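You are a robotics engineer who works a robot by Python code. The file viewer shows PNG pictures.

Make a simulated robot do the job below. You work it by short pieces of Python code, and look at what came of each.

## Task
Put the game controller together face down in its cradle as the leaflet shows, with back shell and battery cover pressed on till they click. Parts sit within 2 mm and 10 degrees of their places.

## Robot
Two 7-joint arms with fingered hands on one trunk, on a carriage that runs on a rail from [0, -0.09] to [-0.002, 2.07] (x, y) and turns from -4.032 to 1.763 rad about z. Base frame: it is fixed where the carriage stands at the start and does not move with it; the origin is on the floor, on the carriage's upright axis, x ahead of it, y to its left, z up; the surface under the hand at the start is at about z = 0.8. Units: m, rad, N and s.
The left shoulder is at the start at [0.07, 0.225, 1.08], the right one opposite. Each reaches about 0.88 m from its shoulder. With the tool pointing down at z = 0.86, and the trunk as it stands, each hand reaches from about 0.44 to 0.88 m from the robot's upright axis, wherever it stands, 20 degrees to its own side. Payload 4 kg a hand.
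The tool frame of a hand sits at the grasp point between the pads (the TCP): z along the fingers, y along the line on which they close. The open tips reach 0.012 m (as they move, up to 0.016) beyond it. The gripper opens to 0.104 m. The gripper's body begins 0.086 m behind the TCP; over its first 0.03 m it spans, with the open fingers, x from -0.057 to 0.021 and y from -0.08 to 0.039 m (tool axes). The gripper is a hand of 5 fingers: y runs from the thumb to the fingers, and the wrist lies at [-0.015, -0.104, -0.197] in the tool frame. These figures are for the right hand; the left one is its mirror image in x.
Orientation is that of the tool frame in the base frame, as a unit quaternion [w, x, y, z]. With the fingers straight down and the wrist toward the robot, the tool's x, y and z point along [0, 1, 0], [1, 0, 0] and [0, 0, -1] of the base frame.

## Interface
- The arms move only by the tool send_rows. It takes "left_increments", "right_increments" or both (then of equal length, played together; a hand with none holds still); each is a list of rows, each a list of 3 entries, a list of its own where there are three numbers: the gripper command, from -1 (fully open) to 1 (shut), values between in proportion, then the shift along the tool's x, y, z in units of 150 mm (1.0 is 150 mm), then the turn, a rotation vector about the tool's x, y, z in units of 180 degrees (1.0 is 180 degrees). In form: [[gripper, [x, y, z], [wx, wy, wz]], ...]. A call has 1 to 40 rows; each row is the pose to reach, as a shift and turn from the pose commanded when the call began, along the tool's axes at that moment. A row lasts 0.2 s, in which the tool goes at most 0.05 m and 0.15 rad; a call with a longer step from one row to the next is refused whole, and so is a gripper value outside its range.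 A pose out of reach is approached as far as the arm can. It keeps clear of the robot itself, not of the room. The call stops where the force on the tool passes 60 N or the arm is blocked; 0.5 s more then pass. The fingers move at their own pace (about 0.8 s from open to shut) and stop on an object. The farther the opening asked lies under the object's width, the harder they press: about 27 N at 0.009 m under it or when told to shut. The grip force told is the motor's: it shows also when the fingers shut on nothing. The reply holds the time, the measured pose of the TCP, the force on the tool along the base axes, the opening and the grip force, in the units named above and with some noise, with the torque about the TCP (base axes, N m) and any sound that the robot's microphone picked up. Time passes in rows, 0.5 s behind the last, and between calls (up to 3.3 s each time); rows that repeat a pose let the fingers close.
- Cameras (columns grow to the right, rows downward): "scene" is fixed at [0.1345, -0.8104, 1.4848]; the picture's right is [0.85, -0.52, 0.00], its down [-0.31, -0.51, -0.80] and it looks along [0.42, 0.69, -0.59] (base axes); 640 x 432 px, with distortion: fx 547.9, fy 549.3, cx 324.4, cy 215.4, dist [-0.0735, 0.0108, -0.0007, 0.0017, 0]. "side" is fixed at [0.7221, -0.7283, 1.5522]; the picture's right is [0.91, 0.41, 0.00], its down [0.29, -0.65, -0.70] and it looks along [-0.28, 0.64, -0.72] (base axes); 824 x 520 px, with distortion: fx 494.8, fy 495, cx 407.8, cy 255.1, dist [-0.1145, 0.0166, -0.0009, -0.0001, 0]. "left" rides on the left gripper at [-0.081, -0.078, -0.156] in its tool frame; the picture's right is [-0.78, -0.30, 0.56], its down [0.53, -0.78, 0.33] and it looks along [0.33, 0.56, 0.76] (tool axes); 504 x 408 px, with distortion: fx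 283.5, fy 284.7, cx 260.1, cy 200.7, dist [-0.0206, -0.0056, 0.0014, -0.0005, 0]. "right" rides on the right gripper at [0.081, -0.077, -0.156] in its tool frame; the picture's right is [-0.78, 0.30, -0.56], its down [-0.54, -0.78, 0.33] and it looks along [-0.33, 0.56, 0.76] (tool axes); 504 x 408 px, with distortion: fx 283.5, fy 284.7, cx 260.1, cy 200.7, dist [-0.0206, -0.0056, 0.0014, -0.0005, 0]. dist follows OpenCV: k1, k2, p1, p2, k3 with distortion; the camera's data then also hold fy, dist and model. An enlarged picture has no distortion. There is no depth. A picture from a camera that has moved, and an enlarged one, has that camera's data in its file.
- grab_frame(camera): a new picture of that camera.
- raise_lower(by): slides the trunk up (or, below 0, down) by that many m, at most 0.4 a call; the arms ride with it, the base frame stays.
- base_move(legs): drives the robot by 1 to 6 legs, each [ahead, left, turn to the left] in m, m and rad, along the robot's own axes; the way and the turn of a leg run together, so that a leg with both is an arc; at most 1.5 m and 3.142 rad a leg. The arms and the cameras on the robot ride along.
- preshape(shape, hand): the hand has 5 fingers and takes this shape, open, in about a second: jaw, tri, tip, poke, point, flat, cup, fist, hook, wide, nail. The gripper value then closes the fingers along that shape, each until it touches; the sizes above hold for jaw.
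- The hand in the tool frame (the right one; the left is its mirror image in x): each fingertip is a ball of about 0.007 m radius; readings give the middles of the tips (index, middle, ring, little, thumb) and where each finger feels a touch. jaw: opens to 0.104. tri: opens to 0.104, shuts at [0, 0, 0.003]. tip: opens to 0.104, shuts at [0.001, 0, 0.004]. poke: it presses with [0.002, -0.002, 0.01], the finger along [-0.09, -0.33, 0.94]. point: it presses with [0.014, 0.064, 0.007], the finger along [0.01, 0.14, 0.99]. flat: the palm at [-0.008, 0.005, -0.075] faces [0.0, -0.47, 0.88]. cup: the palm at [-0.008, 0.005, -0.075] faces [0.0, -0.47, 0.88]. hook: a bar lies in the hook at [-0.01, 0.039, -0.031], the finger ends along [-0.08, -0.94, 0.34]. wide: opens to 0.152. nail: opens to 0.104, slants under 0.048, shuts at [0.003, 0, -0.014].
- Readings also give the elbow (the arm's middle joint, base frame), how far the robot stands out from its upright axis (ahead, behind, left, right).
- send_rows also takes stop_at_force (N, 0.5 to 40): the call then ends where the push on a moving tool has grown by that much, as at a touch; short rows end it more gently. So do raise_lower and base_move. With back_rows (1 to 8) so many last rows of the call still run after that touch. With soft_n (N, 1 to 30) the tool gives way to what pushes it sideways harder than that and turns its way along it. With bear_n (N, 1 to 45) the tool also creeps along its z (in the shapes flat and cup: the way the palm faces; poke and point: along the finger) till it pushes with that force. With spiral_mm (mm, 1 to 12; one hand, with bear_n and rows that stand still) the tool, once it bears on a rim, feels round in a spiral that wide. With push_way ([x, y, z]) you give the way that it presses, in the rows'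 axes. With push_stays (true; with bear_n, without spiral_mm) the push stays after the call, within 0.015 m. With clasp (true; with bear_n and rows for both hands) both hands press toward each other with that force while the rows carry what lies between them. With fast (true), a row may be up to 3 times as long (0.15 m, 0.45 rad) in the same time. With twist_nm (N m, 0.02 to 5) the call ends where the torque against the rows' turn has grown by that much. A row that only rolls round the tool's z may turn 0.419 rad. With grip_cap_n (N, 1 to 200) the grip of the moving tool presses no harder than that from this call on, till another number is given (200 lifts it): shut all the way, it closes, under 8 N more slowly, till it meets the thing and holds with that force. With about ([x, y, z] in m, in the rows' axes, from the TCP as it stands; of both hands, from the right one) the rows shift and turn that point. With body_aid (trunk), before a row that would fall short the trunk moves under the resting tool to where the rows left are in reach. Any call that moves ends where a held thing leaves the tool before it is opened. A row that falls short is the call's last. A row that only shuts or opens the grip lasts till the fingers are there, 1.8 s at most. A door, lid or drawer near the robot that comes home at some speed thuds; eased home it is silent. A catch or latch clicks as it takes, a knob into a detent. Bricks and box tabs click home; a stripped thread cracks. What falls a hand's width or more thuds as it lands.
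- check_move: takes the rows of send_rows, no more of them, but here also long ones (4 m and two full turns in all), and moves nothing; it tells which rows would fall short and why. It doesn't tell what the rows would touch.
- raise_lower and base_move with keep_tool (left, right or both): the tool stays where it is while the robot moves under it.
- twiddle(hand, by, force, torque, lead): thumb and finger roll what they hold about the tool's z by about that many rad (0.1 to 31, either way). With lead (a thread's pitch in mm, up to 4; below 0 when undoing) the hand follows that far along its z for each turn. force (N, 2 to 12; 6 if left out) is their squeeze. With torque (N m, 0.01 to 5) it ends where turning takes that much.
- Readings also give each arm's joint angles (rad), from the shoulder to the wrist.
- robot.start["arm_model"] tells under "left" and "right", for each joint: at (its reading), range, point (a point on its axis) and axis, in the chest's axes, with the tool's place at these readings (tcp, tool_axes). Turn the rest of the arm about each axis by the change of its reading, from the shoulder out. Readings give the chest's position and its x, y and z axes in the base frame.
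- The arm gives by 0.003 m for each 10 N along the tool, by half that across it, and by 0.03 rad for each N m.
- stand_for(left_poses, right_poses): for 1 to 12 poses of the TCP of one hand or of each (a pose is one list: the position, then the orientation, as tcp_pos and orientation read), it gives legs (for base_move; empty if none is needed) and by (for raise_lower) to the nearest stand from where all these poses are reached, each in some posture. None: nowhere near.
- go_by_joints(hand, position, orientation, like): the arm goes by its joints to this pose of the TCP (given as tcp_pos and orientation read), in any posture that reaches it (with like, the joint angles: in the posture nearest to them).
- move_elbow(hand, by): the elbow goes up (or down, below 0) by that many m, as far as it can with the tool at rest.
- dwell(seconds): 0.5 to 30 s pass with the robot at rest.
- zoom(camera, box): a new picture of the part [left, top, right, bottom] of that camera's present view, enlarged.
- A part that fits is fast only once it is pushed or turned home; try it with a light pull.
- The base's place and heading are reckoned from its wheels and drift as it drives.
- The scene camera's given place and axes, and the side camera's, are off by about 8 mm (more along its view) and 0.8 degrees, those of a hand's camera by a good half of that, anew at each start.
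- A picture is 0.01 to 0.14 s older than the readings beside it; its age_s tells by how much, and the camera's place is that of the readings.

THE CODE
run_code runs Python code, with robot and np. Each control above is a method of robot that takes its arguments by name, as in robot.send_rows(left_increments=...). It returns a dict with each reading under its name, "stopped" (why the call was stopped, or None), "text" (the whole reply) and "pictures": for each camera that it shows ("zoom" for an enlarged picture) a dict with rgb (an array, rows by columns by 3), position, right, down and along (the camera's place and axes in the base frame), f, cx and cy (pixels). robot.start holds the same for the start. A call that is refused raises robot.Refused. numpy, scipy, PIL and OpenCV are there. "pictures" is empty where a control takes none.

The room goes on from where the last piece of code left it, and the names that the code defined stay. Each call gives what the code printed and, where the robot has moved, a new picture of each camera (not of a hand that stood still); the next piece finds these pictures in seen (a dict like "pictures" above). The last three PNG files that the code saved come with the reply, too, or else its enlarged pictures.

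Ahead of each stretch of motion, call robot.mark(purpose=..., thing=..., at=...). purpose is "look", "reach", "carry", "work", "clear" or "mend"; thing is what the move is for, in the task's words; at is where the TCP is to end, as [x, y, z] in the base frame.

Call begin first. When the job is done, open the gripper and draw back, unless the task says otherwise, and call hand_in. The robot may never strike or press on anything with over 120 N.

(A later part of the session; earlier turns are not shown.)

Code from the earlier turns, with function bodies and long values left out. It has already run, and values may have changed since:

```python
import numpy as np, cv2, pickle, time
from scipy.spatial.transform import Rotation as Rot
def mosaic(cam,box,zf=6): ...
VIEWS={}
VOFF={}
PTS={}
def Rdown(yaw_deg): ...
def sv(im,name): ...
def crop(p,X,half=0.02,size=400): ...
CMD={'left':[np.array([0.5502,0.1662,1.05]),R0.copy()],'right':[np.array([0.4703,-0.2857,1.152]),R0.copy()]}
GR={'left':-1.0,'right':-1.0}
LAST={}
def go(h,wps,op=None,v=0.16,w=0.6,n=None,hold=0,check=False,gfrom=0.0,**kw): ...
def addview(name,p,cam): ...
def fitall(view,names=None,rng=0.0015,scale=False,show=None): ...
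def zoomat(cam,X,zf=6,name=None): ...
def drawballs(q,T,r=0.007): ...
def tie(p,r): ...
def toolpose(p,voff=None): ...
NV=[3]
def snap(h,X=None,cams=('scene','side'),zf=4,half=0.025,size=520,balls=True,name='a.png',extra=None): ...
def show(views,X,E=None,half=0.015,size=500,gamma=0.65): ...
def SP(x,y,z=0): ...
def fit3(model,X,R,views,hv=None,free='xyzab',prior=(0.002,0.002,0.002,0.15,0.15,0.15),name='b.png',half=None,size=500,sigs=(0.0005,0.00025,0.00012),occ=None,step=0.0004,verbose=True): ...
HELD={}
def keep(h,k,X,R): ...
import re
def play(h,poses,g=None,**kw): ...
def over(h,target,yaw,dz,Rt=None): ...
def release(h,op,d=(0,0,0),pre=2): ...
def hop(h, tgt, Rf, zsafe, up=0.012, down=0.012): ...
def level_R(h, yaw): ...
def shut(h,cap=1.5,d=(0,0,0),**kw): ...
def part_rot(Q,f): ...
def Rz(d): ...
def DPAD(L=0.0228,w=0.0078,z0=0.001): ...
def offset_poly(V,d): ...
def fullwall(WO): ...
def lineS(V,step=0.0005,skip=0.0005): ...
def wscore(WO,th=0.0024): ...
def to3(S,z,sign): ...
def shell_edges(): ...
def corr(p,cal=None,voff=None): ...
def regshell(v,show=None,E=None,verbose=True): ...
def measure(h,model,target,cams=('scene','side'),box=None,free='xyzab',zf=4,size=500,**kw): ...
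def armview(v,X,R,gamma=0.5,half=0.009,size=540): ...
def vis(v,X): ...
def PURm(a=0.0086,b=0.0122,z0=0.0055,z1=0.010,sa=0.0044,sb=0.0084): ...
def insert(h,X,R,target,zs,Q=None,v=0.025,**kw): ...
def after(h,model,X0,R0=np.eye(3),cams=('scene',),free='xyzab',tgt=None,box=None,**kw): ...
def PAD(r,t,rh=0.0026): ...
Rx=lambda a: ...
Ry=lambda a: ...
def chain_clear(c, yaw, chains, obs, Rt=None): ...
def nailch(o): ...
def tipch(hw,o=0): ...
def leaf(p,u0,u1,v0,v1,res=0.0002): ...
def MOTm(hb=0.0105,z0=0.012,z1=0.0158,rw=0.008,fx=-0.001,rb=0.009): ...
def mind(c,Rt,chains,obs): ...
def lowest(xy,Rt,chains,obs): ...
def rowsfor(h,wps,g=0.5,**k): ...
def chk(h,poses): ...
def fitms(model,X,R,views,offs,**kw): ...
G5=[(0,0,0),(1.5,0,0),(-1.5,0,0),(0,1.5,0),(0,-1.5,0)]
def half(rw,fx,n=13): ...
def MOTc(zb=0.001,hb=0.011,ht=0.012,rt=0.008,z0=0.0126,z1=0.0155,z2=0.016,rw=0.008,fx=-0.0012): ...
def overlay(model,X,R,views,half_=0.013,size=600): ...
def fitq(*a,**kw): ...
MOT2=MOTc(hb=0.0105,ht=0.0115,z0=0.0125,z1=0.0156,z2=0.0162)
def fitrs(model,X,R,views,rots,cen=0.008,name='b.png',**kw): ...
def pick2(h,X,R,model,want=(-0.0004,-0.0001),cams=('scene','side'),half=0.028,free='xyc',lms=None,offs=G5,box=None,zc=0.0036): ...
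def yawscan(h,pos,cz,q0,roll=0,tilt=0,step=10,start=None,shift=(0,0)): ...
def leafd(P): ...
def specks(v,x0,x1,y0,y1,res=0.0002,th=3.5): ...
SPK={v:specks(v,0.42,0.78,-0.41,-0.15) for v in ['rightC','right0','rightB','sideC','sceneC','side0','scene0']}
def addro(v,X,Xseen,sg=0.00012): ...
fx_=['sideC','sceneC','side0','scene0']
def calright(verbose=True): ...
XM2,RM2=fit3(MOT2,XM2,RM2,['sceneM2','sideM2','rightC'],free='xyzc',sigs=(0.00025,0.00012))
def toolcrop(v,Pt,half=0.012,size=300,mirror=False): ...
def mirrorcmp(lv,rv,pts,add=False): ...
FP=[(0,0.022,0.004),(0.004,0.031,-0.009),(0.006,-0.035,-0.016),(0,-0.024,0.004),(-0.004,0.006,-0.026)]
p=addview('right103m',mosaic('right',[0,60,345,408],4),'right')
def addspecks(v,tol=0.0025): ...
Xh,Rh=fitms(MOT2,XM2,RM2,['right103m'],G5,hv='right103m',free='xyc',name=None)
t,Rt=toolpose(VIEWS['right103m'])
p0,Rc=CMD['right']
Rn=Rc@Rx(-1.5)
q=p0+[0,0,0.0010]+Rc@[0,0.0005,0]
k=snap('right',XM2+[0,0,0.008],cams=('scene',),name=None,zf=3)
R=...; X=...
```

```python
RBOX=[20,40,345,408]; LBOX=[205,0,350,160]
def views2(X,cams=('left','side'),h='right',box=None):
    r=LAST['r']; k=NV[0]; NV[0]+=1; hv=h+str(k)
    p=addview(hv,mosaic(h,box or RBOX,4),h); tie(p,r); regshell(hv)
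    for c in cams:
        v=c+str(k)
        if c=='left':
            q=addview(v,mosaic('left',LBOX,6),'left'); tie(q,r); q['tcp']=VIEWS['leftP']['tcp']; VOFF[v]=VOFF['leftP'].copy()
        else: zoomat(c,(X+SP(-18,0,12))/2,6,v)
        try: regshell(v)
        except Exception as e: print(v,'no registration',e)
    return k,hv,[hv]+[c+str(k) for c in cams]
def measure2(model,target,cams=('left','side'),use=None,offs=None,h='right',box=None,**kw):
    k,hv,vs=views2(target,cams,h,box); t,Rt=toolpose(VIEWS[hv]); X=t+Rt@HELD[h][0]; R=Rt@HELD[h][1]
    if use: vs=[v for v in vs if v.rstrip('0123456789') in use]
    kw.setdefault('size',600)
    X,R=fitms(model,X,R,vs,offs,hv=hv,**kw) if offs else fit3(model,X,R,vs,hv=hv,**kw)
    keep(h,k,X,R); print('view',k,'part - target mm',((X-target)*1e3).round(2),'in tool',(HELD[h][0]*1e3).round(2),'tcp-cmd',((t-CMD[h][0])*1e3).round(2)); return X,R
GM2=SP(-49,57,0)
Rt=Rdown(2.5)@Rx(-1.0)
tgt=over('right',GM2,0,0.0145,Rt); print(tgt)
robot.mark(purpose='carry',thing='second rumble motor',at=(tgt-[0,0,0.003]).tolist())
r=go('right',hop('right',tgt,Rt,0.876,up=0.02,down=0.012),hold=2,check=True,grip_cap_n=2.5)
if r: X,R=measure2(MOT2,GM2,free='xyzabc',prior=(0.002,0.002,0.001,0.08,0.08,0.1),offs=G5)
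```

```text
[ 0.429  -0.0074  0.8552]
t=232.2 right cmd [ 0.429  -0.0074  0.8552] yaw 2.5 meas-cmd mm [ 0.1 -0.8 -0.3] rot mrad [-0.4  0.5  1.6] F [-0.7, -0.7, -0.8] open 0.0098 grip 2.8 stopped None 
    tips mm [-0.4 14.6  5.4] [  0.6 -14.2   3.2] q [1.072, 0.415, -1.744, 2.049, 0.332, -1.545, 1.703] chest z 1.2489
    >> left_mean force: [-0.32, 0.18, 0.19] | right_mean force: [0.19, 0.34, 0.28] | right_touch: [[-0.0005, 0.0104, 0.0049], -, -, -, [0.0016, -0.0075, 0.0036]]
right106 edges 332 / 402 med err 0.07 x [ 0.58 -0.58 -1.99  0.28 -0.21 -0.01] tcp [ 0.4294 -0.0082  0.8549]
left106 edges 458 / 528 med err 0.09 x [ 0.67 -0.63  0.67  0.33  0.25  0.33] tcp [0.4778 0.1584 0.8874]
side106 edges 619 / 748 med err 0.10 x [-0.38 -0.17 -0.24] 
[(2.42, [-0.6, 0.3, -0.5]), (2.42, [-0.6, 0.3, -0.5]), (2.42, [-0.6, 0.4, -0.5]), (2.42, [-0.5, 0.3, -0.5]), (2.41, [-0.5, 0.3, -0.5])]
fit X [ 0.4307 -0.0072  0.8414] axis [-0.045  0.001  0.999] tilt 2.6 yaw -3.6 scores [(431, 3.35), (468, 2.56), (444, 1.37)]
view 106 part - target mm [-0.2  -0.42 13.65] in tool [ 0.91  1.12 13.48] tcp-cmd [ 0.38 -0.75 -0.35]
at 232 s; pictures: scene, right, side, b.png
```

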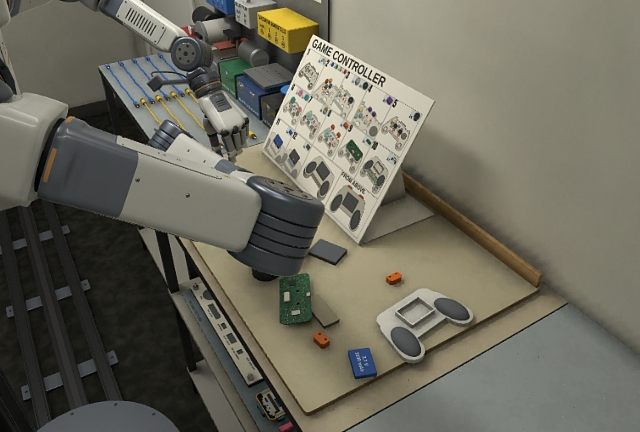

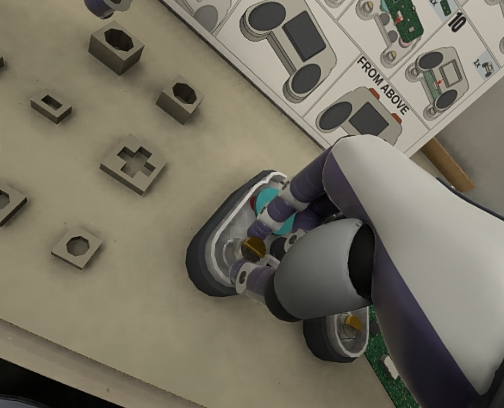

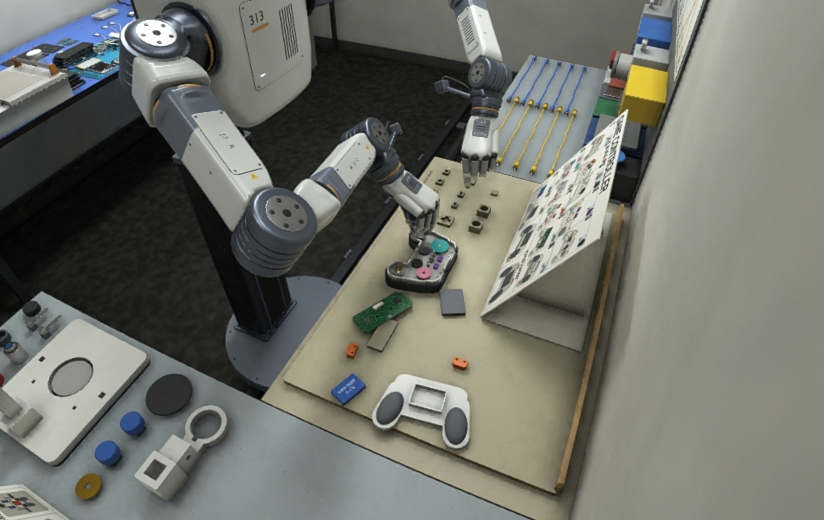

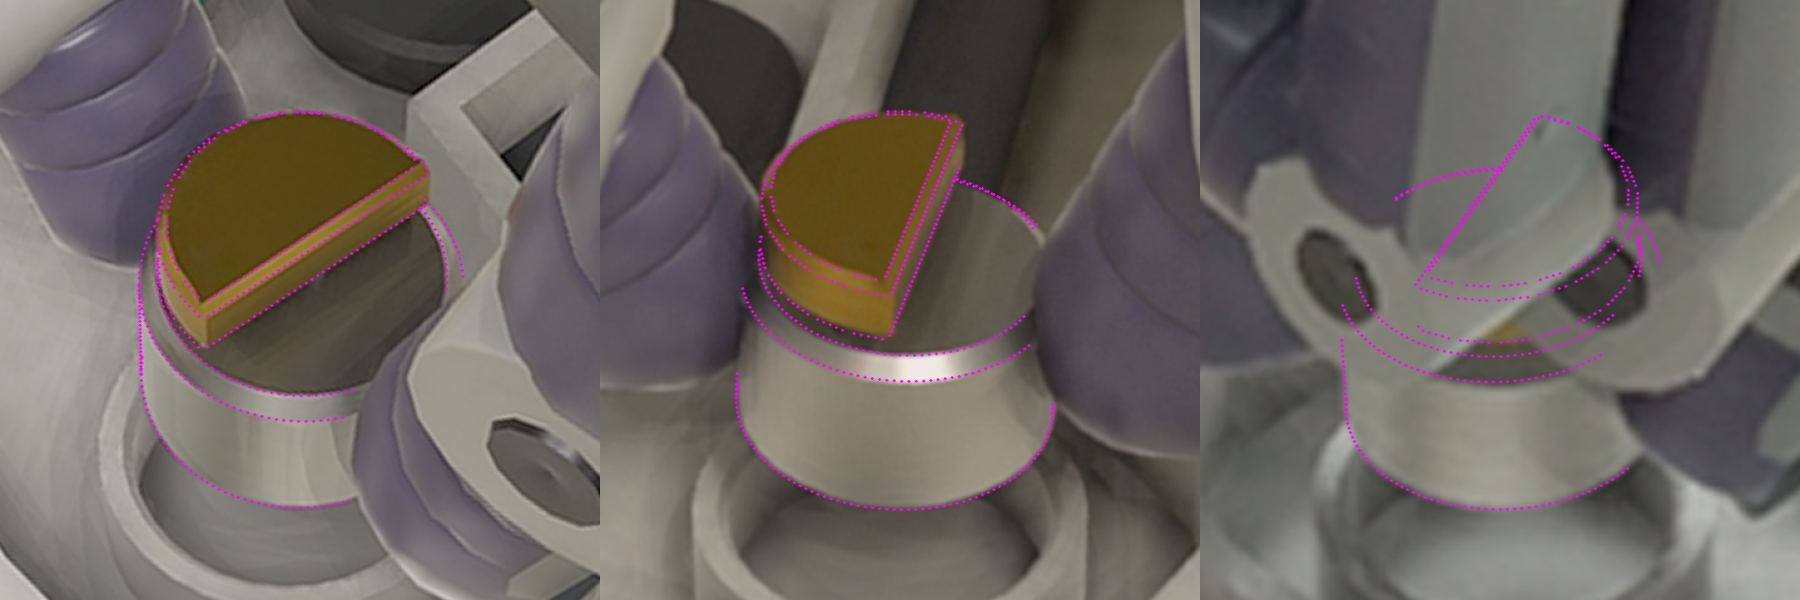

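```python
r=insert('right',X,R,GM2,[0.012,0.0109],Q=R.T,v=0.01)
X,R=measure2(MOT2,GM2,free='xyzabc',prior=(0.001,0.001,0.001,0.05,0.05,0.1),use=('right','left'))
```

```text
t=233.3 right cmd [ 0.4299 -0.0071  0.8525] yaw 6.1 meas-cmd mm [ 1.   0.1 -0.1] rot mrad [-1.4 -1.9 -5. ] F [0.1, 0.8, -0.5] open 0.0098 grip 2.4 stopped None 
    tips mm [-0.4 14.6  5.4] [  0.6 -14.2   3.2] q [1.087, 0.433, -1.735, 2.039, 0.384, -1.478, 1.637] chest z 1.2489
    >> right_touch: [[0.0003, 0.01, 0.0055], -, -, -, [0.0006, -0.0082, 0.0028]]
right107 edges 327 / 400 med err 0.08 x [-0.01 -0.04 -0.88 -0.03 -0.89  0.25] tcp [ 0.4308 -0.0078  0.8531]
left107 edges 454 / 529 med err 0.09 x [ 0.52 -0.67  0.74  0.3   0.29  0.27] tcp [0.4777 0.1584 0.8874]
side107 edges 621 / 749 med err 0.10 x [-0.38 -0.17 -0.32] 
fit X [ 0.4315 -0.0068  0.8397] axis [-0.009  0.006  1.   ] tilt 0.6 yaw -0.2 scores [(432, 3.44), (469, 2.54)]
view 107 part - target mm [ 0.62 -0.07 11.95] in tool [ 0.89  1.11 13.37] tcp-cmd [ 0.95 -0.75  0.57]
at 233 s; pictures: scene, right, side, b.png
```

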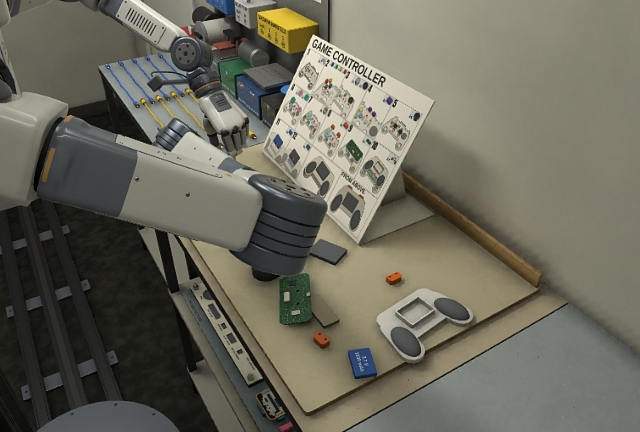

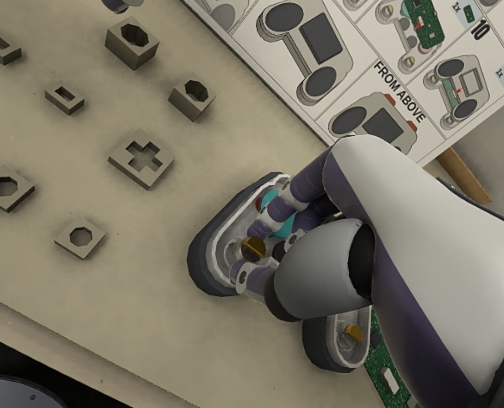

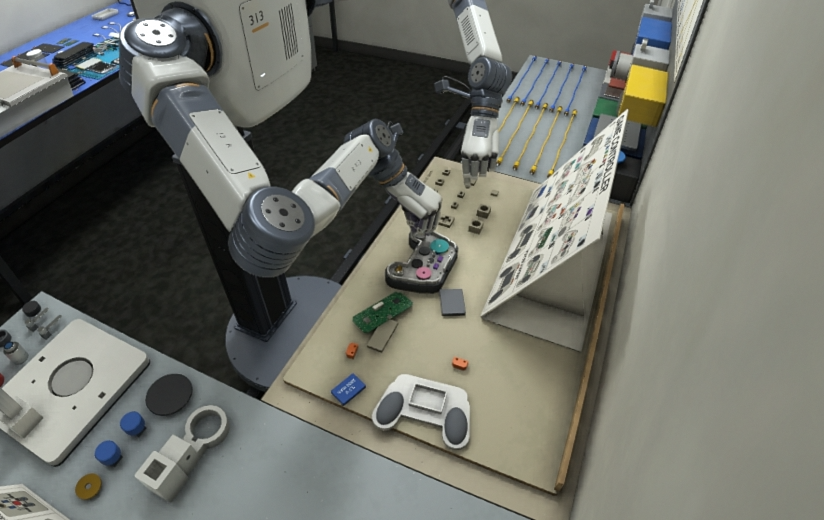

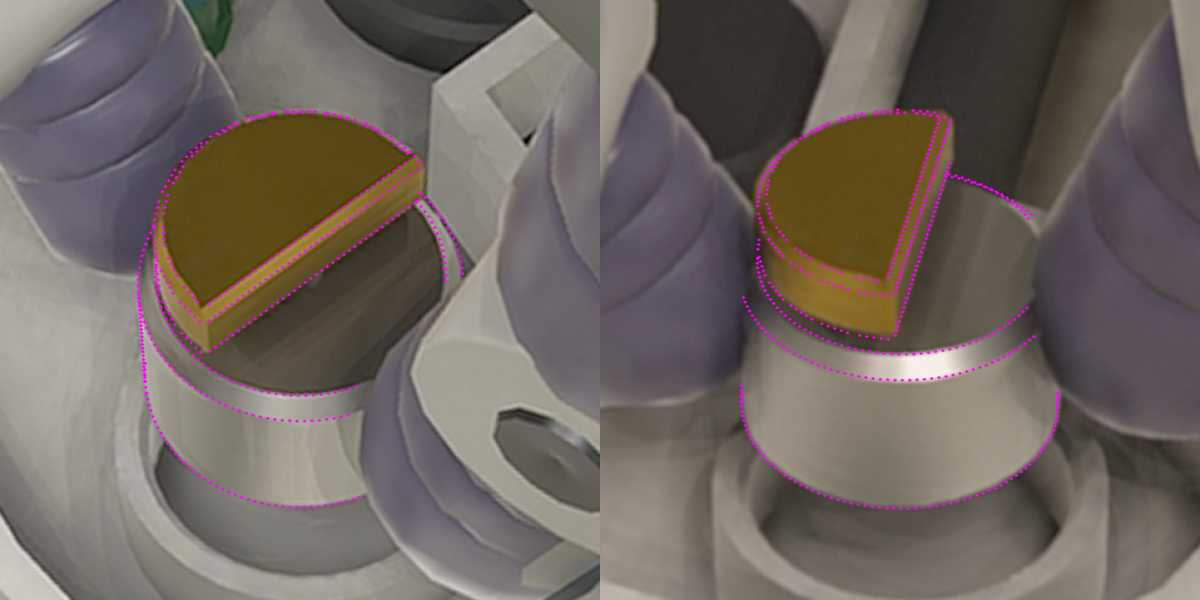

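```python
robot.mark(purpose='carry',thing='second rumble motor into its ring',at=[0.4293,-0.0071,0.8516])
r=release('right',0.026,(-0.6,0.05,-0.9),pre=3)
k,hv,vs=views2(GM2)
X,R=fitms(MOT2,GM2,np.eye(3),vs[:2],[(0,0,0),(0,0,3),(0,0,6),(0,0,10)],hv=hv,size=600)
print(((X-GM2)*1e3).round(2))
sv(show(vs,GM2+[0,0,0.01],half=0.025,size=520),'a.png')
```

```text
t=235.0 right cmd [ 0.4293 -0.007   0.8516] yaw 6.1 meas-cmd mm [ 1.1 -1.2  1.1] rot mrad [-1.4 -1.9 -5. ] F [0.0, -0.3, -1.2] open 0.0272 grip 0.0 stopped None 
    tips mm [-0.7 20.2  4.2] [  0.2 -21.7   2.8] q [1.084, 0.431, -1.737, 2.037, 0.38, -1.478, 1.639] chest z 1.2489
    >> left_mean force: [-0.17, 0.02, 0.13] | right_mean force: [-0.01, -0.01, -0.05]
right108 edges 331 / 403 med err 0.07 x [-0.27 -0.05 -1.55  0.02  0.43 -0.53] tcp [ 0.4301 -0.0071  0.8522]
left108 edges 498 / 587 med err 0.09 x [ 0.58 -0.98  1.18  0.33  0.27  0.23] tcp [0.4778 0.1584 0.8873]
side108 edges 630 / 750 med err 0.10 x [-0.45 -0.2   0.05] 
[(1.57, [0.6, -1.3, 1.3]), (1.55, [0.2, -0.4, 4.1]), (1.52, [0.9, -2.5, 2.6]), (1.23, [-0.1, -2.1, 9.7])]
fit X [ 0.4315 -0.008   0.8291] axis [-0.053 -0.106  0.993] tilt 6.8 yaw -0.2 scores [(546, 1.79), (571, 1.35)]
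[ 0.6  -1.27  1.39]
at 235 s; pictures: scene, right, side, b.png, a.png
```

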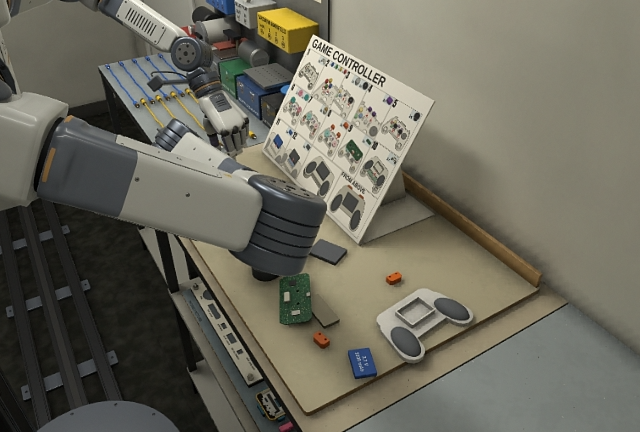

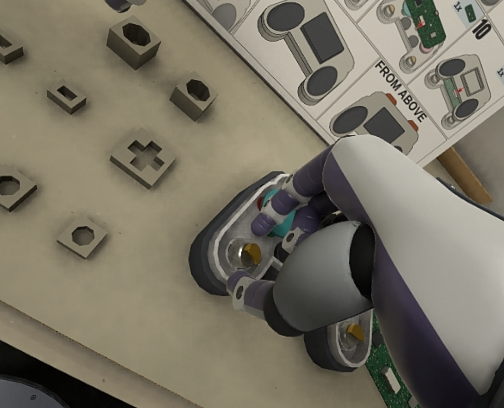

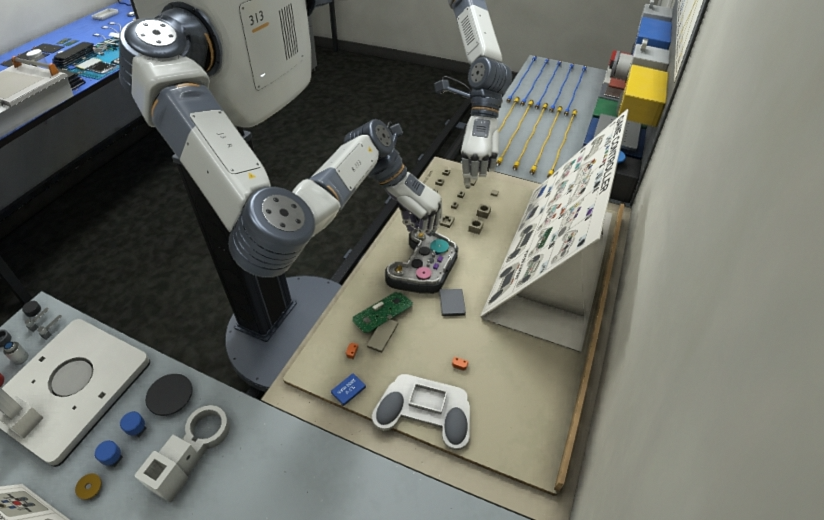

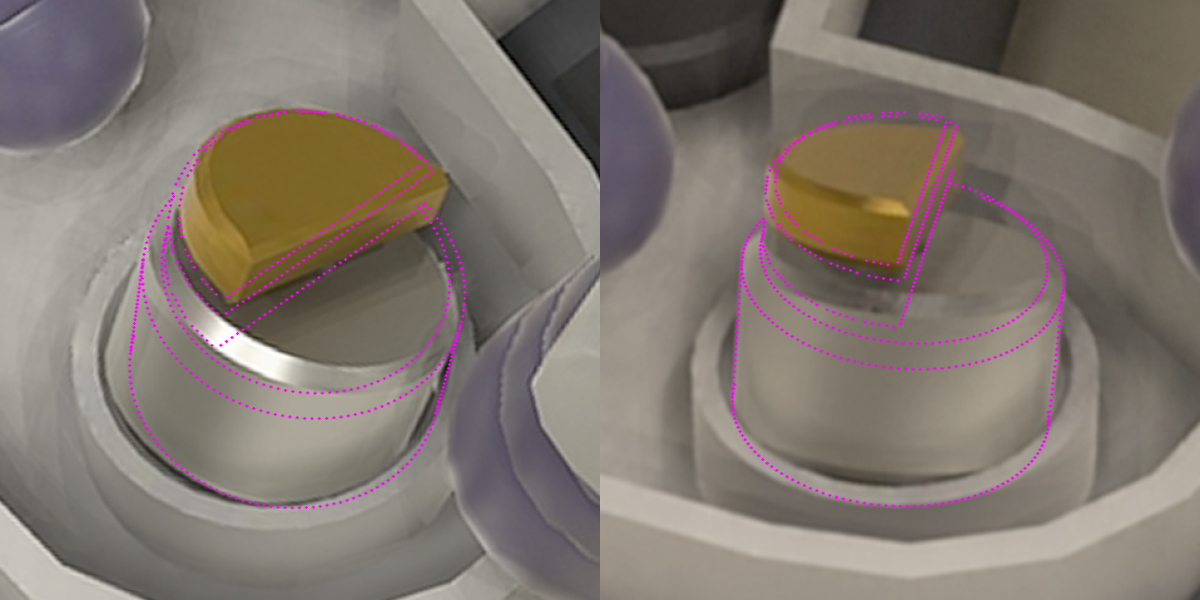

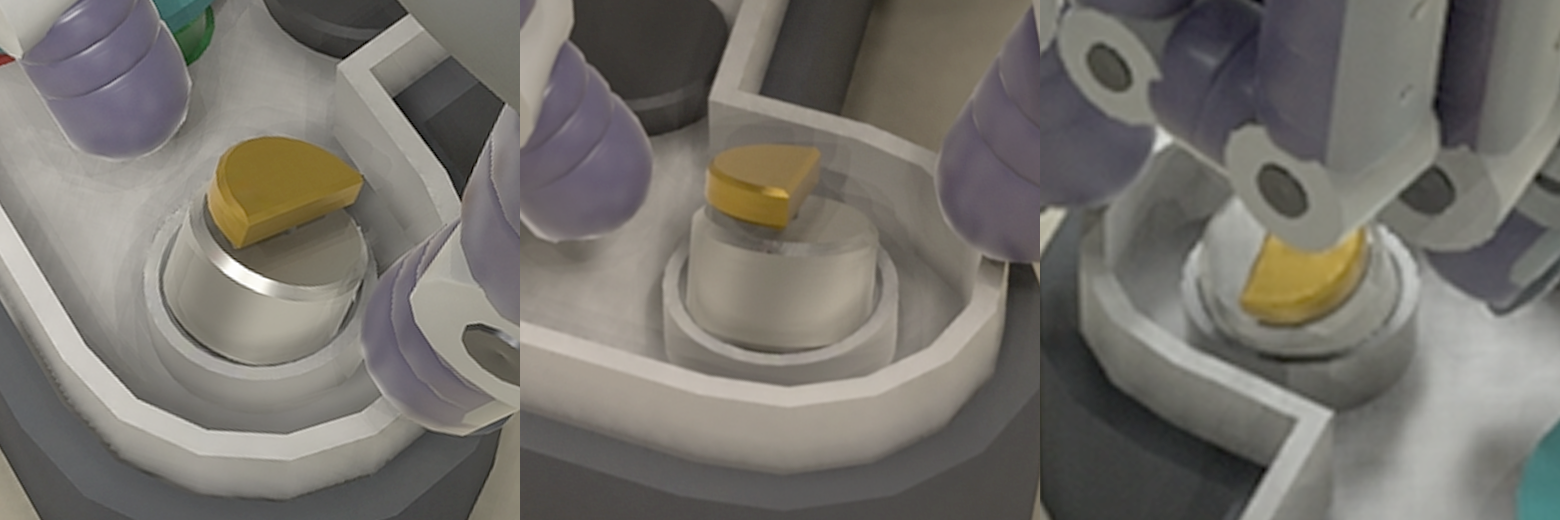

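```python
best=[]
for z in (2,3,4,5):
    for tl in [(0,0),(5,0),(-5,0),(0,5),(0,-5)]:
        import io,contextlib
        f=io.StringIO()
        with contextlib.redirect_stdout(f): Xi,Ri=fit3(MOT2,GM2+[0,0,z*1e-3],Rx(tl[0])@Ry(tl[1]),vs,hv=hv,free='xyzabc',name=None,prior=(0.002,0.002,0.002,0.15,0.15,0.3))
        sc=re.findall(r'\((\d+), ([\d.]+)\)',f.getvalue()); s=sum(int(a)*float(b) for a,b in sc)/max(1,sum(int(a) for a,b in sc))
        best.append((s,Xi,Ri))
best.sort(key=lambda a:-a[0])
for s,Xi,Ri in best[:6]: print(round(s,2),((Xi-GM2)*1e3).round(2),Ri[:,2].round(3),np.degrees(np.arctan2(Ri[1,0],Ri[0,0])).round(1))
X,R=fit3(MOT2,best[0][1],best[0][2],vs,hv=hv,free='xyzabc',sigs=(0.00012,),size=550)
```

```text
1.64 [0.61 0.56 2.63] [-0.085 -0.234  0.969] -2.7
1.59 [0.35 0.15 2.28] [-0.045 -0.205  0.978] -3.2
1.58 [ 0.92 -0.47  2.32] [-0.106 -0.131  0.986] 2.4
1.56 [ 0.3  -0.07  2.16] [-0.039 -0.174  0.984] -1.9
1.56 [ 0.41 -0.27  2.34] [-0.06  -0.143  0.988] -0.6
1.55 [ 0.26 -0.13  2.36] [-0.035 -0.147  0.988] -1.3
fit X [ 0.4316 -0.0062  0.8303] axis [-0.087 -0.236  0.968] tilt 14.6 yaw -2.5 scores [(550, 2.17), (547, 1.15), (576, 1.62)]
at 235 s; pictures: b.png
```

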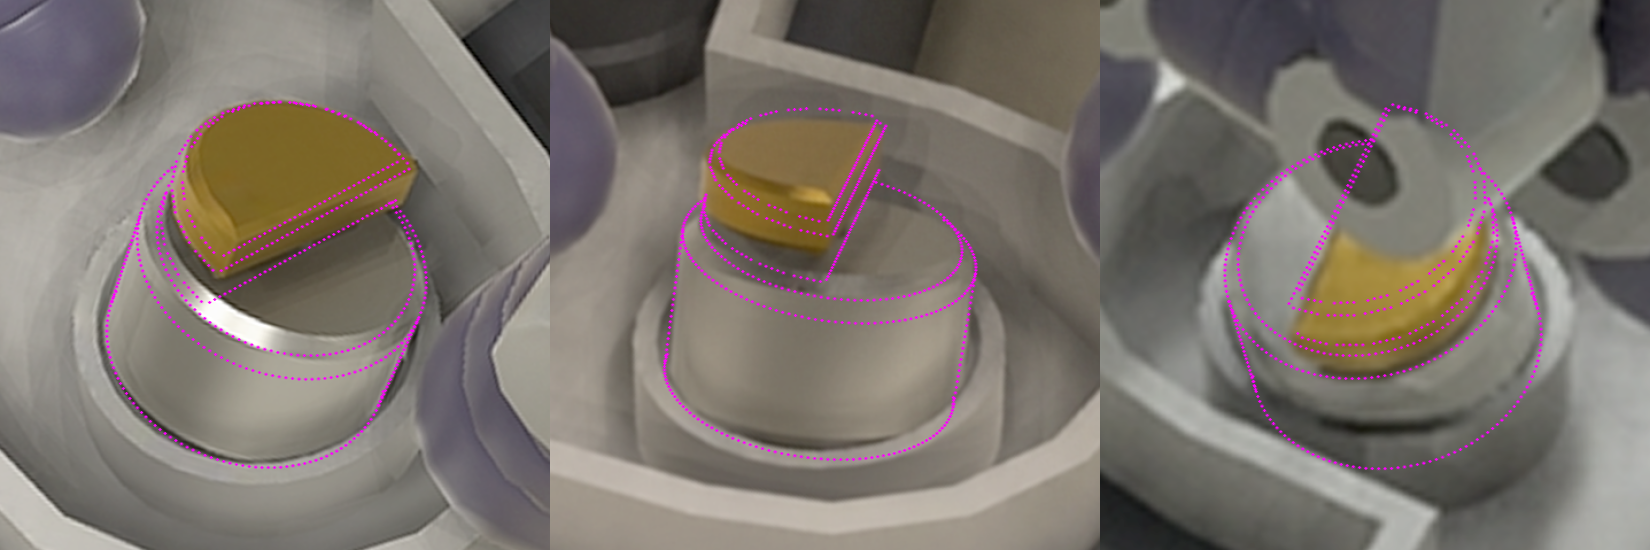

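```python
best=[]
for z in (2,3.5,5):
  for y in (0,1.5):
    for tl in [(12,-4),(18,-4),(24,-4),(18,3)]:
        f=io.StringIO()
        with contextlib.redirect_stdout(f): Xi,Ri=fit3(MOT2,GM2+[0,y*1e-3,z*1e-3],Rx(tl[0])@Ry(tl[1]),vs,hv=hv,free='xyzabc',name=None,prior=(0.002,0.002,0.002,0.2,0.2,0.3))
        sc=re.findall(r'\((\d+), ([\d.]+)\)',f.getvalue()); s=sum(int(a)*float(b) for a,b in sc)/max(1,sum(int(a) for a,b in sc))
        best.append((s,Xi,Ri))
best.sort(key=lambda a:-a[0])
for s,Xi,Ri in best[:6]: print(round(s,2),((Xi-GM2)*1e3).round(2),Ri[:,2].round(3),np.degrees(np.arctan2(Ri[1,0],Ri[0,0])).round(1))
X,R=fit3(MOT2,best[0][1],best[0][2],vs,hv=hv,free='xyzabc',sigs=(0.00012,),size=550)
```

```text
2.05 [0.09 1.73 2.81] [-0.017 -0.395  0.918] -1.9
2.05 [0.09 1.73 2.8 ] [-0.016 -0.395  0.919] -2.0
2.05 [0.19 1.46 2.73] [-0.023 -0.382  0.924] -2.6
2.04 [0.18 1.46 2.73] [-0.023 -0.382  0.924] -2.6
2.04 [0.18 1.46 2.73] [-0.022 -0.382  0.924] -2.6
2.04 [0.18 1.47 2.73] [-0.023 -0.383  0.923] -2.7
fit X [ 0.431  -0.005   0.8306] axis [-0.017 -0.395  0.918] tilt 23.3 yaw -1.9 scores [(553, 2.68), (541, 1.51), (586, 1.95)]
at 235 s; pictures: b.png
```

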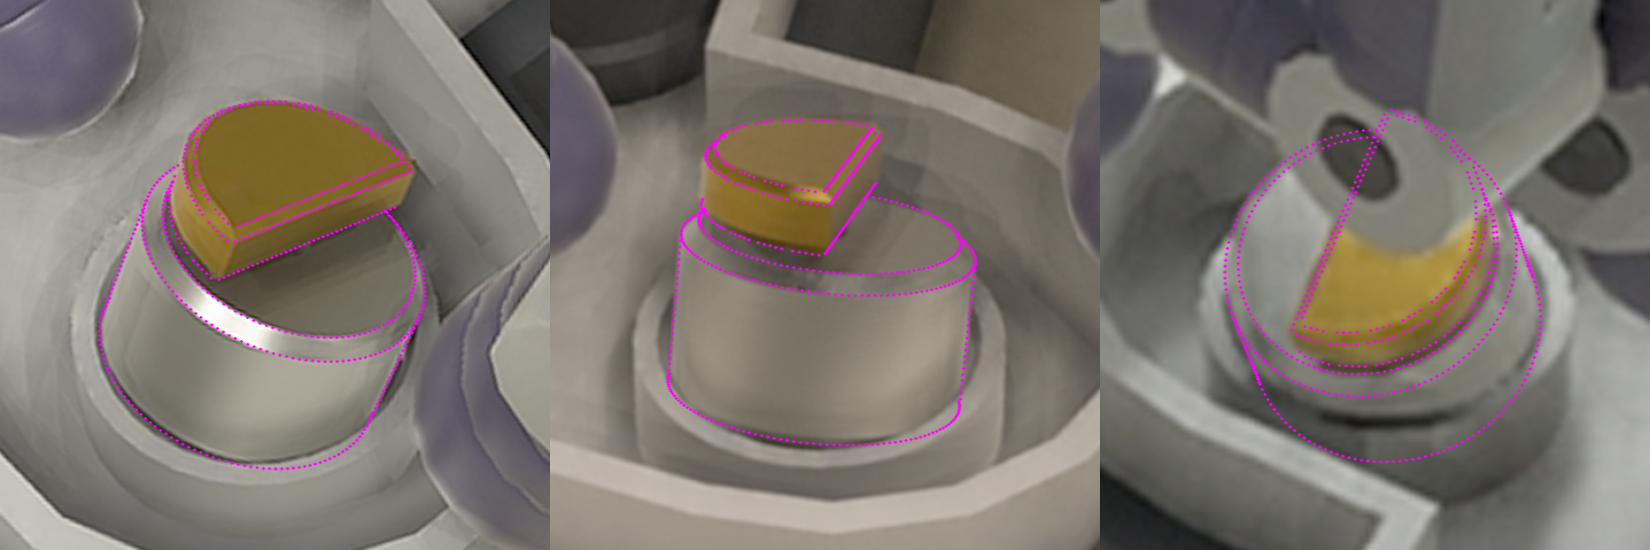

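```python
XM,RM=X.copy(),R.copy()
t,Rt=toolpose(VIEWS[hv]); th=np.array(LAST['r']['right_fingertips'])[4]
cont=XM+RM@[-0.0009,0.0062,0.0161]
ball=cont+RM@np.array([-0.002,0,0.0069])
print('contact',((cont-GM2)*1e3).round(2),'ball',((ball-GM2)*1e3).round(2),'thumb now',((t+Rt@th-GM2)*1e3).round(2))
d=ball-(t+Rt@th); print(d*1e3)
p,Rc=CMD['right']; tgt=p+d+[0,0,0.003]
robot.mark(purpose='mend',thing='second rumble motor, cocked in its ring',at=[float(v) for v in tgt])
r=go('right',[(p+[0.002,0,0.006],Rc,0.25),(tgt+[-0.005,0,0.0005],Rc,0.3),(tgt,Rc,0.3)],v=0.05,hold=1)
k,hv,vs=views2(GM2)
t,Rt=toolpose(VIEWS[hv]); th=np.array(LAST['r']['right_fingertips'])[4]
print('thumb - wanted ball',((t+Rt@th-ball)*1e3).round(2))
ims=[]
for v in vs:
    q=crop(VIEWS[v],GM2+[0,0,0.016],0.022,520); q['rgb']=(255*(q['rgb']/255.)**0.7).astype(np.uint8); ims.append(drawballs(q,[t+Rt@th]))
sv(np.hstack(ims),'a.png')
```

```text
contact [-0.9   1.09 20.04] ball [-3.02 -1.57 26.37] thumb now [-22.51  -2.41  22.13]
[19.4945  0.8342  4.2336]
t=236.3 right cmd [ 0.4488 -0.0062  0.8589] yaw 6.1 meas-cmd mm [ 0.  -0.1 -0.1] rot mrad [-1.4 -1.9 -5. ] F [0.3, -0.1, -0.8] open 0.0256 grip 0.0 stopped None 
    tips mm [-0.7 20.2  4.2] [  0.2 -21.7   2.8] q [1.103, 0.429, -1.709, 1.997, 0.417, -1.452, 1.599] chest z 1.2489
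right109 edges 328 / 432 med err 0.08 x [-0.23 -0.17 -1.12  0.43  0.07 -0.14] tcp [ 0.449  -0.0059  0.8586]
left109 edges 382 / 492 med err 0.09 x [0.98 0.07 0.12 0.44 0.22 0.34] tcp [0.4779 0.1583 0.8875]
side109 edges 633 / 803 med err 0.11 x [-0.44 -0.2   0.31] 
thumb - wanted ball [-0.54  0.4   2.22]
at 236 s; pictures: scene, right, side, a.png
```

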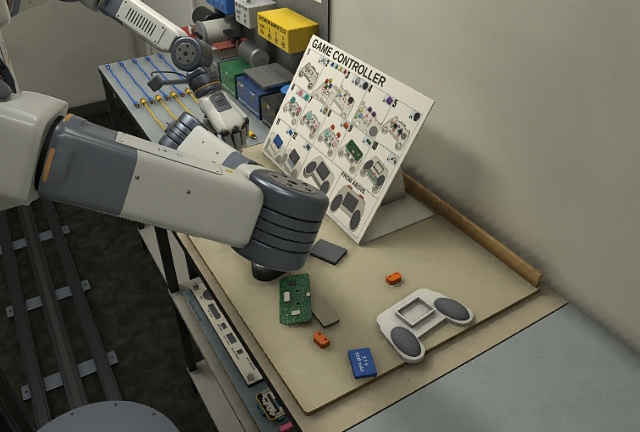

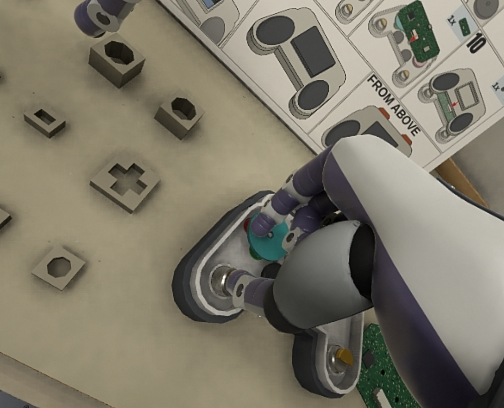

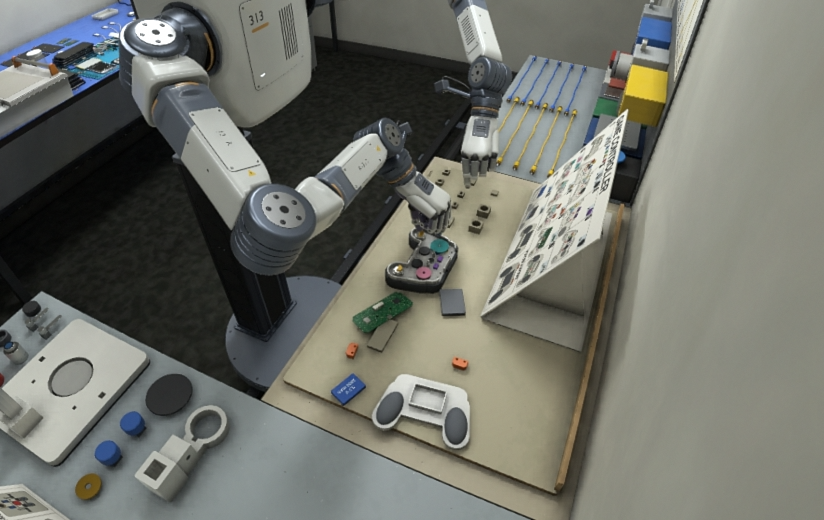

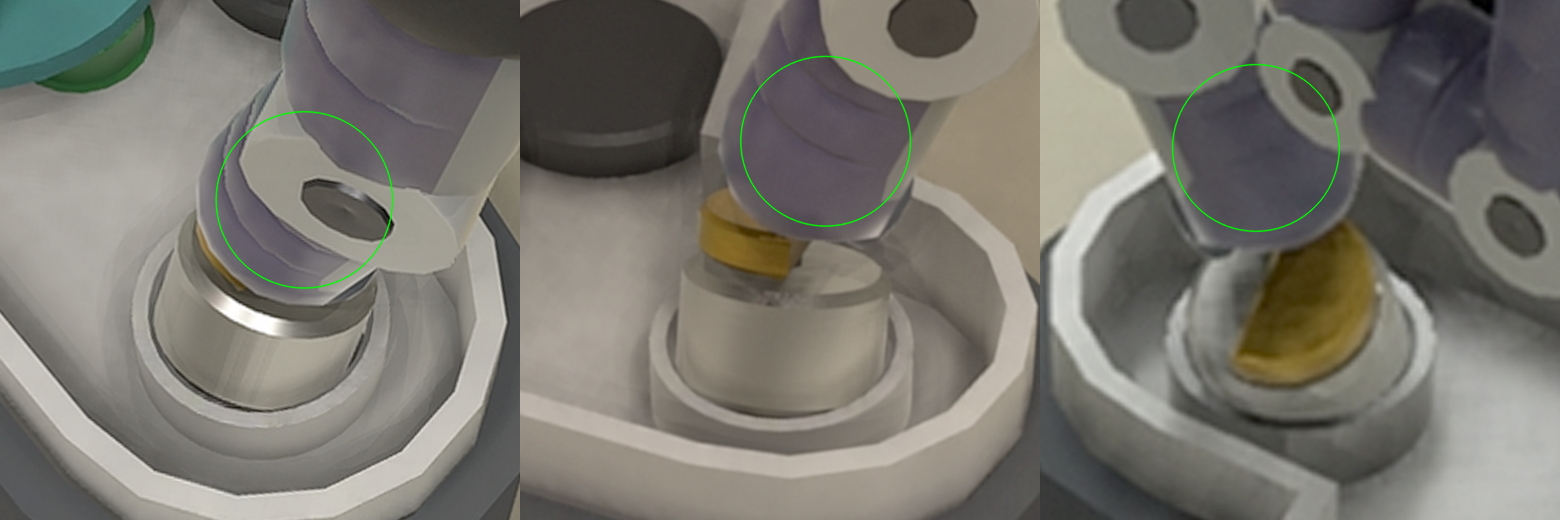

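```python
p,Rc=CMD['right']
robot.mark(purpose='mend',thing='second rumble motor, rolled upright into its ring',at=[float(v) for v in p+[0.0008,0.0048,-0.005]])
ys=[0,0,0.4,1.2,2.1,3.0,3.9,4.6,4.6,4.6,4.6]
r=play('right',[(p+[0.0008,y*1e-3,0],Rc) for y in ys],bear_n=1.5)
print(r['text'][-700:])
k,hv,vs=views2(GM2)
t,Rt=toolpose(VIEWS[hv]); th=np.array(LAST['r']['right_fingertips'])[4]
print('thumb - GM2',((t+Rt@th-GM2)*1e3).round(2))
sv(np.vstack([show(vs,GM2+[0,0,0.012],half=0.02,size=520),overlay(MOT2,GM2,np.eye(3),vs,0.02,520)]),'a.png')
```

```text
t=238.7 right cmd [ 0.4502 -0.001   0.8556] yaw 6.1 meas-cmd mm [0. 0. 0.] rot mrad [-1.4 -1.9 -5. ] F [-1.4, 0.5, 1.0] open 0.0256 grip 0.1 stopped None 
    tips mm [-0.7 20.2  4.2] [  0.2 -21.7   2.8] q [1.096, 0.415, -1.709, 1.981, 0.412, -1.449, 1.599] chest z 1.2489
    >> left_mean force: [0.16, 0.21, -0.13] | right_mean force: [-0.44, -0.26, 1.48] | right_touch: [-, -, -, -, [-0.0024, -0.0209, 0.011]]
.01]
right_opening: 0.0256
right_gripper_force: 0.1
right_shape: tip
right_fingertips: [[-0.0007, 0.0202, 0.0042], [-0.0082, -0.0048, -0.0481], [-0.0248, -0.0073, -0.0551], [-0.0365, -0.008, -0.0624], [0.0002, -0.0217, 0.0028]]
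right_touch: [-, -, -, -, [-0.0024, -0.0209, 0.011]]
right_joint angles: [1.096, 0.415, -1.709, 1.981, 0.412, -1.449, 1.599]
right_elbow: [0.354, -0.3452, 1.1029]
right joints allow a turn about the tool's z of: [1.571, -1.222]
trunk travel left (down, up): [-0.744, 0.196]
robot x, y, heading: [-0.0008, 0.0034, -0.001]
stands out: [0.543, 0.228, 2.29, 0.407]
chest position: [0.0001, 0.0003, 1.2489]
chest axes: [[1.0, 0.0, 0.0001], [0.0, 1.0, 0.0], [-0.0001, 0.0, 1.0]]
right110 edges 299 / 389 med err 0.08 x [ 0.   -0.03  0.02 -0.93 -0.66 -0.26] tcp [ 0.4491 -0.0017  0.8552]
left110 edges 356 / 465 med err 0.10 x [0.56 0.35 1.34 0.02 0.24 0.24] tcp [0.4775 0.1584 0.8873]
side110 edges 632 / 782 med err 0.11 x [-0.33 -0.15 -0.91] 
thumb - GM2 [-3.51  3.03 25.17]
at 239 s; pictures: scene, right, side, a.png
```

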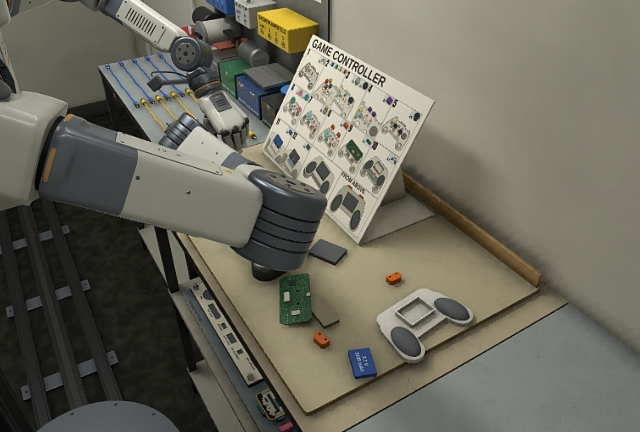

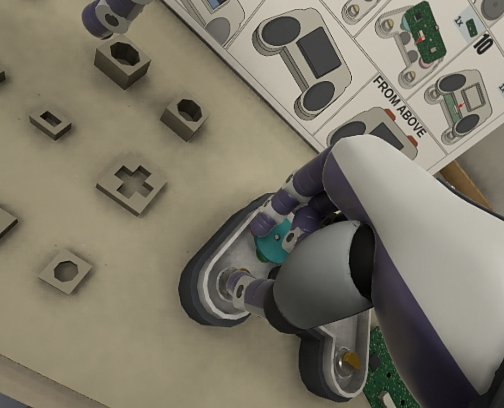

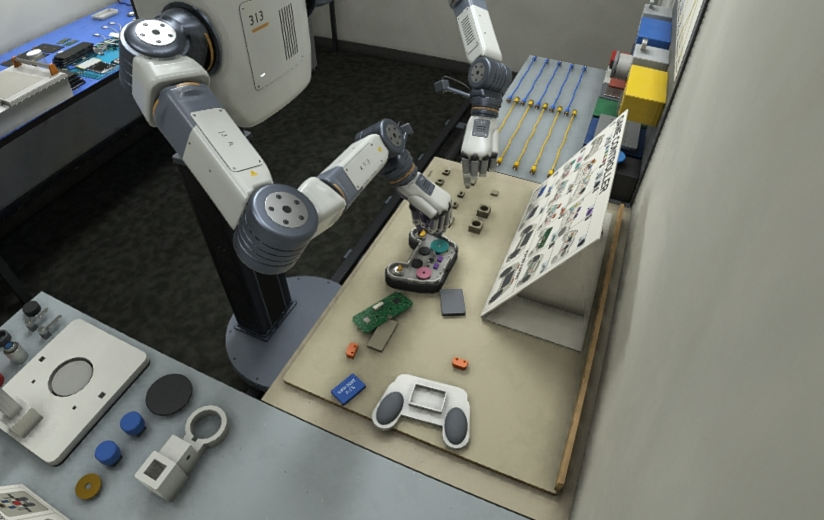

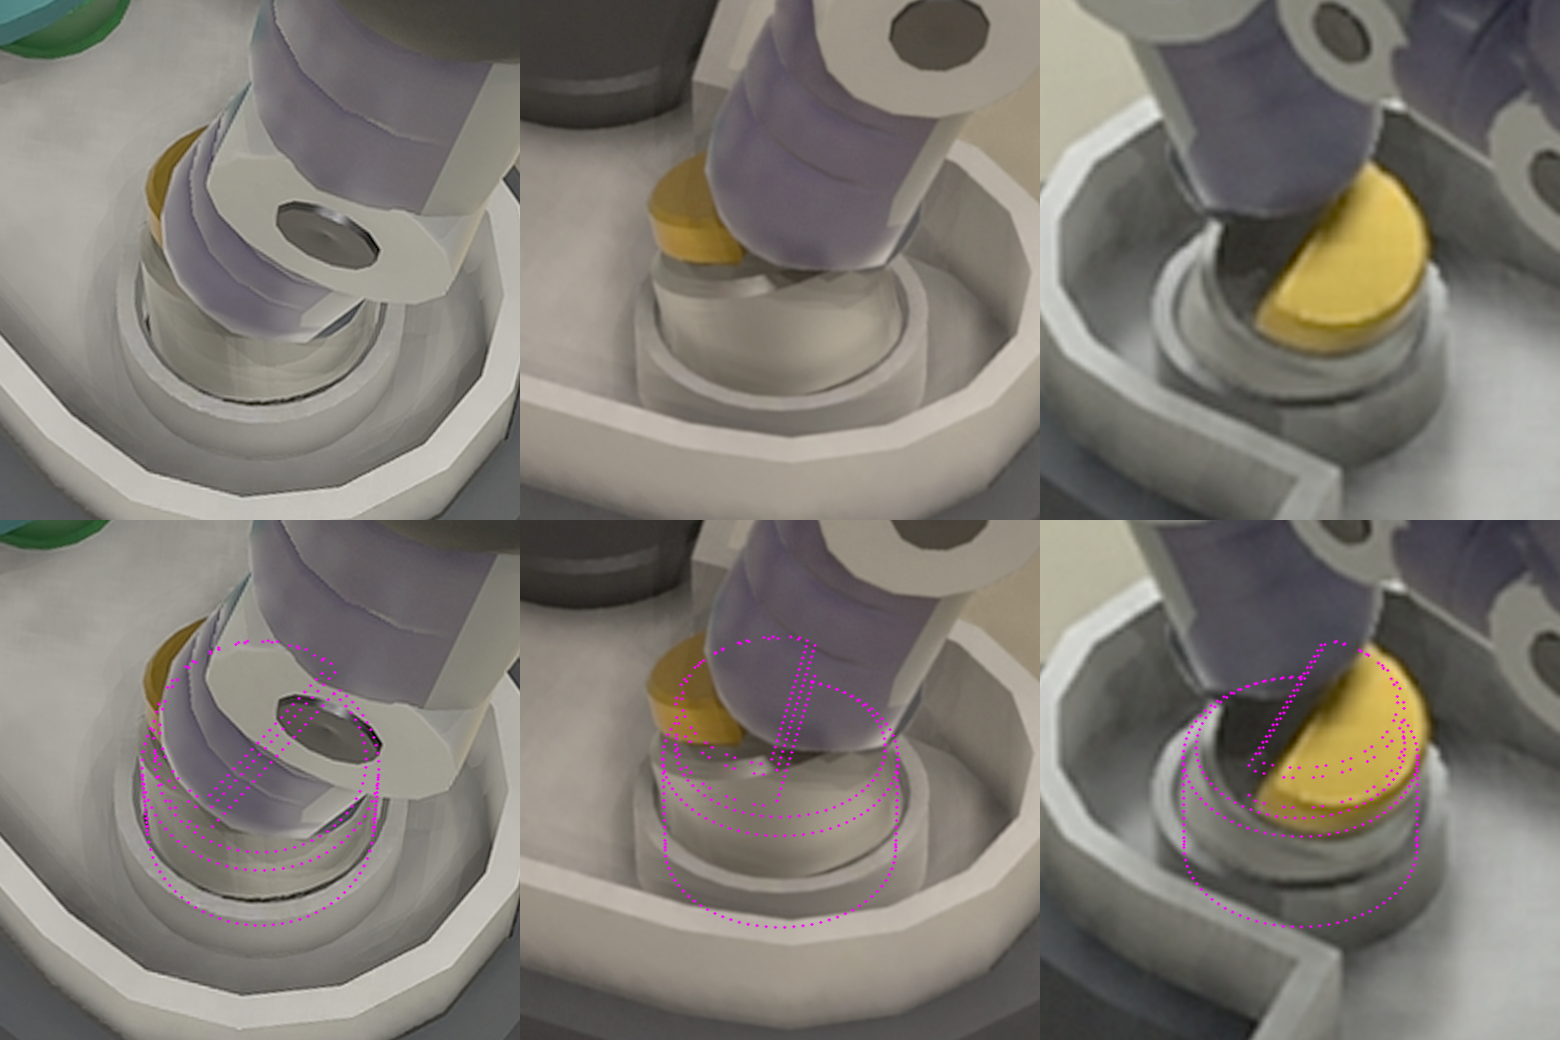

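```python
def fit_tilted(vs,hv,starts,verbose=True):
    best=[]
    for (tilt,az,yw) in starts:
        a=np.array([np.cos(np.radians(az)),np.sin(np.radians(az)),0]); Q=Rot.from_rotvec(np.cross([0,0,1.],a)*np.radians(tilt)).as_matrix()@Rz(yw)
        X0=GM2-a*0.0016*tilt/23+[0,0,0.008*np.sin(np.radians(tilt))]
        f=io.StringIO()
        with contextlib.redirect_stdout(f): Xi,Ri=fit3(MOT2,X0,Q,vs,hv=hv,free='xyzabc',name=None,prior=(0.002,0.002,0.002,0.2,0.2,0.3))
        sc=re.findall(r'\((\d+), ([\d.]+)\)',f.getvalue()); s=sum(int(a)*float(b) for a,b in sc)/max(1,sum(int(a) for a,b in sc))
        best.append((s,Xi,Ri))
    best.sort(key=lambda a:-a[0])
    for s,Xi,Ri in best[:5]: print(round(s,2),((Xi-GM2)*1e3).round(2),Ri[:,2].round(3),np.degrees(np.arctan2(Ri[1,0],Ri[0,0])).round(1))
    return fit3(MOT2,best[0][1],best[0][2],vs,hv=hv,free='xyzabc',sigs=(0.00012,),size=550)
X,R=fit_tilted(vs,hv,[(t,a,y) for t in (14,21) for a in (-70,-50,-30,-10) for y in (-10,0)])
t,Rt=toolpose(VIEWS[hv]); c=t+Rt@np.array([-0.0024,-0.0209,0.011]); print('touch in motor frame',(R.T@(c-X)*1e3).round(2),'rel ring',((c-GM2)*1e3).round(2))
```

```text
2.48 [-1.31  0.96  2.55] [ 0.275 -0.222  0.935] -3.1
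2.48 [-1.29  0.95  2.53] [ 0.274 -0.222  0.936] -3.4
2.48 [-1.28  0.95  2.54] [ 0.273 -0.221  0.936] -3.3
2.48 [-1.3   0.96  2.55] [ 0.275 -0.222  0.936] -3.1
2.48 [-1.27  0.95  2.53] [ 0.272 -0.221  0.936] -3.5
fit X [ 0.4296 -0.0058  0.8303] axis [ 0.275 -0.222  0.936] tilt 20.7 yaw -3.0 scores [(177, 3.3), (310, 1.94), (506, 2.52)]
touch in motor frame [-5.46  2.27 13.2 ] rel ring [-2.63  0.52 16.95]
at 239 s; pictures: b.png
```

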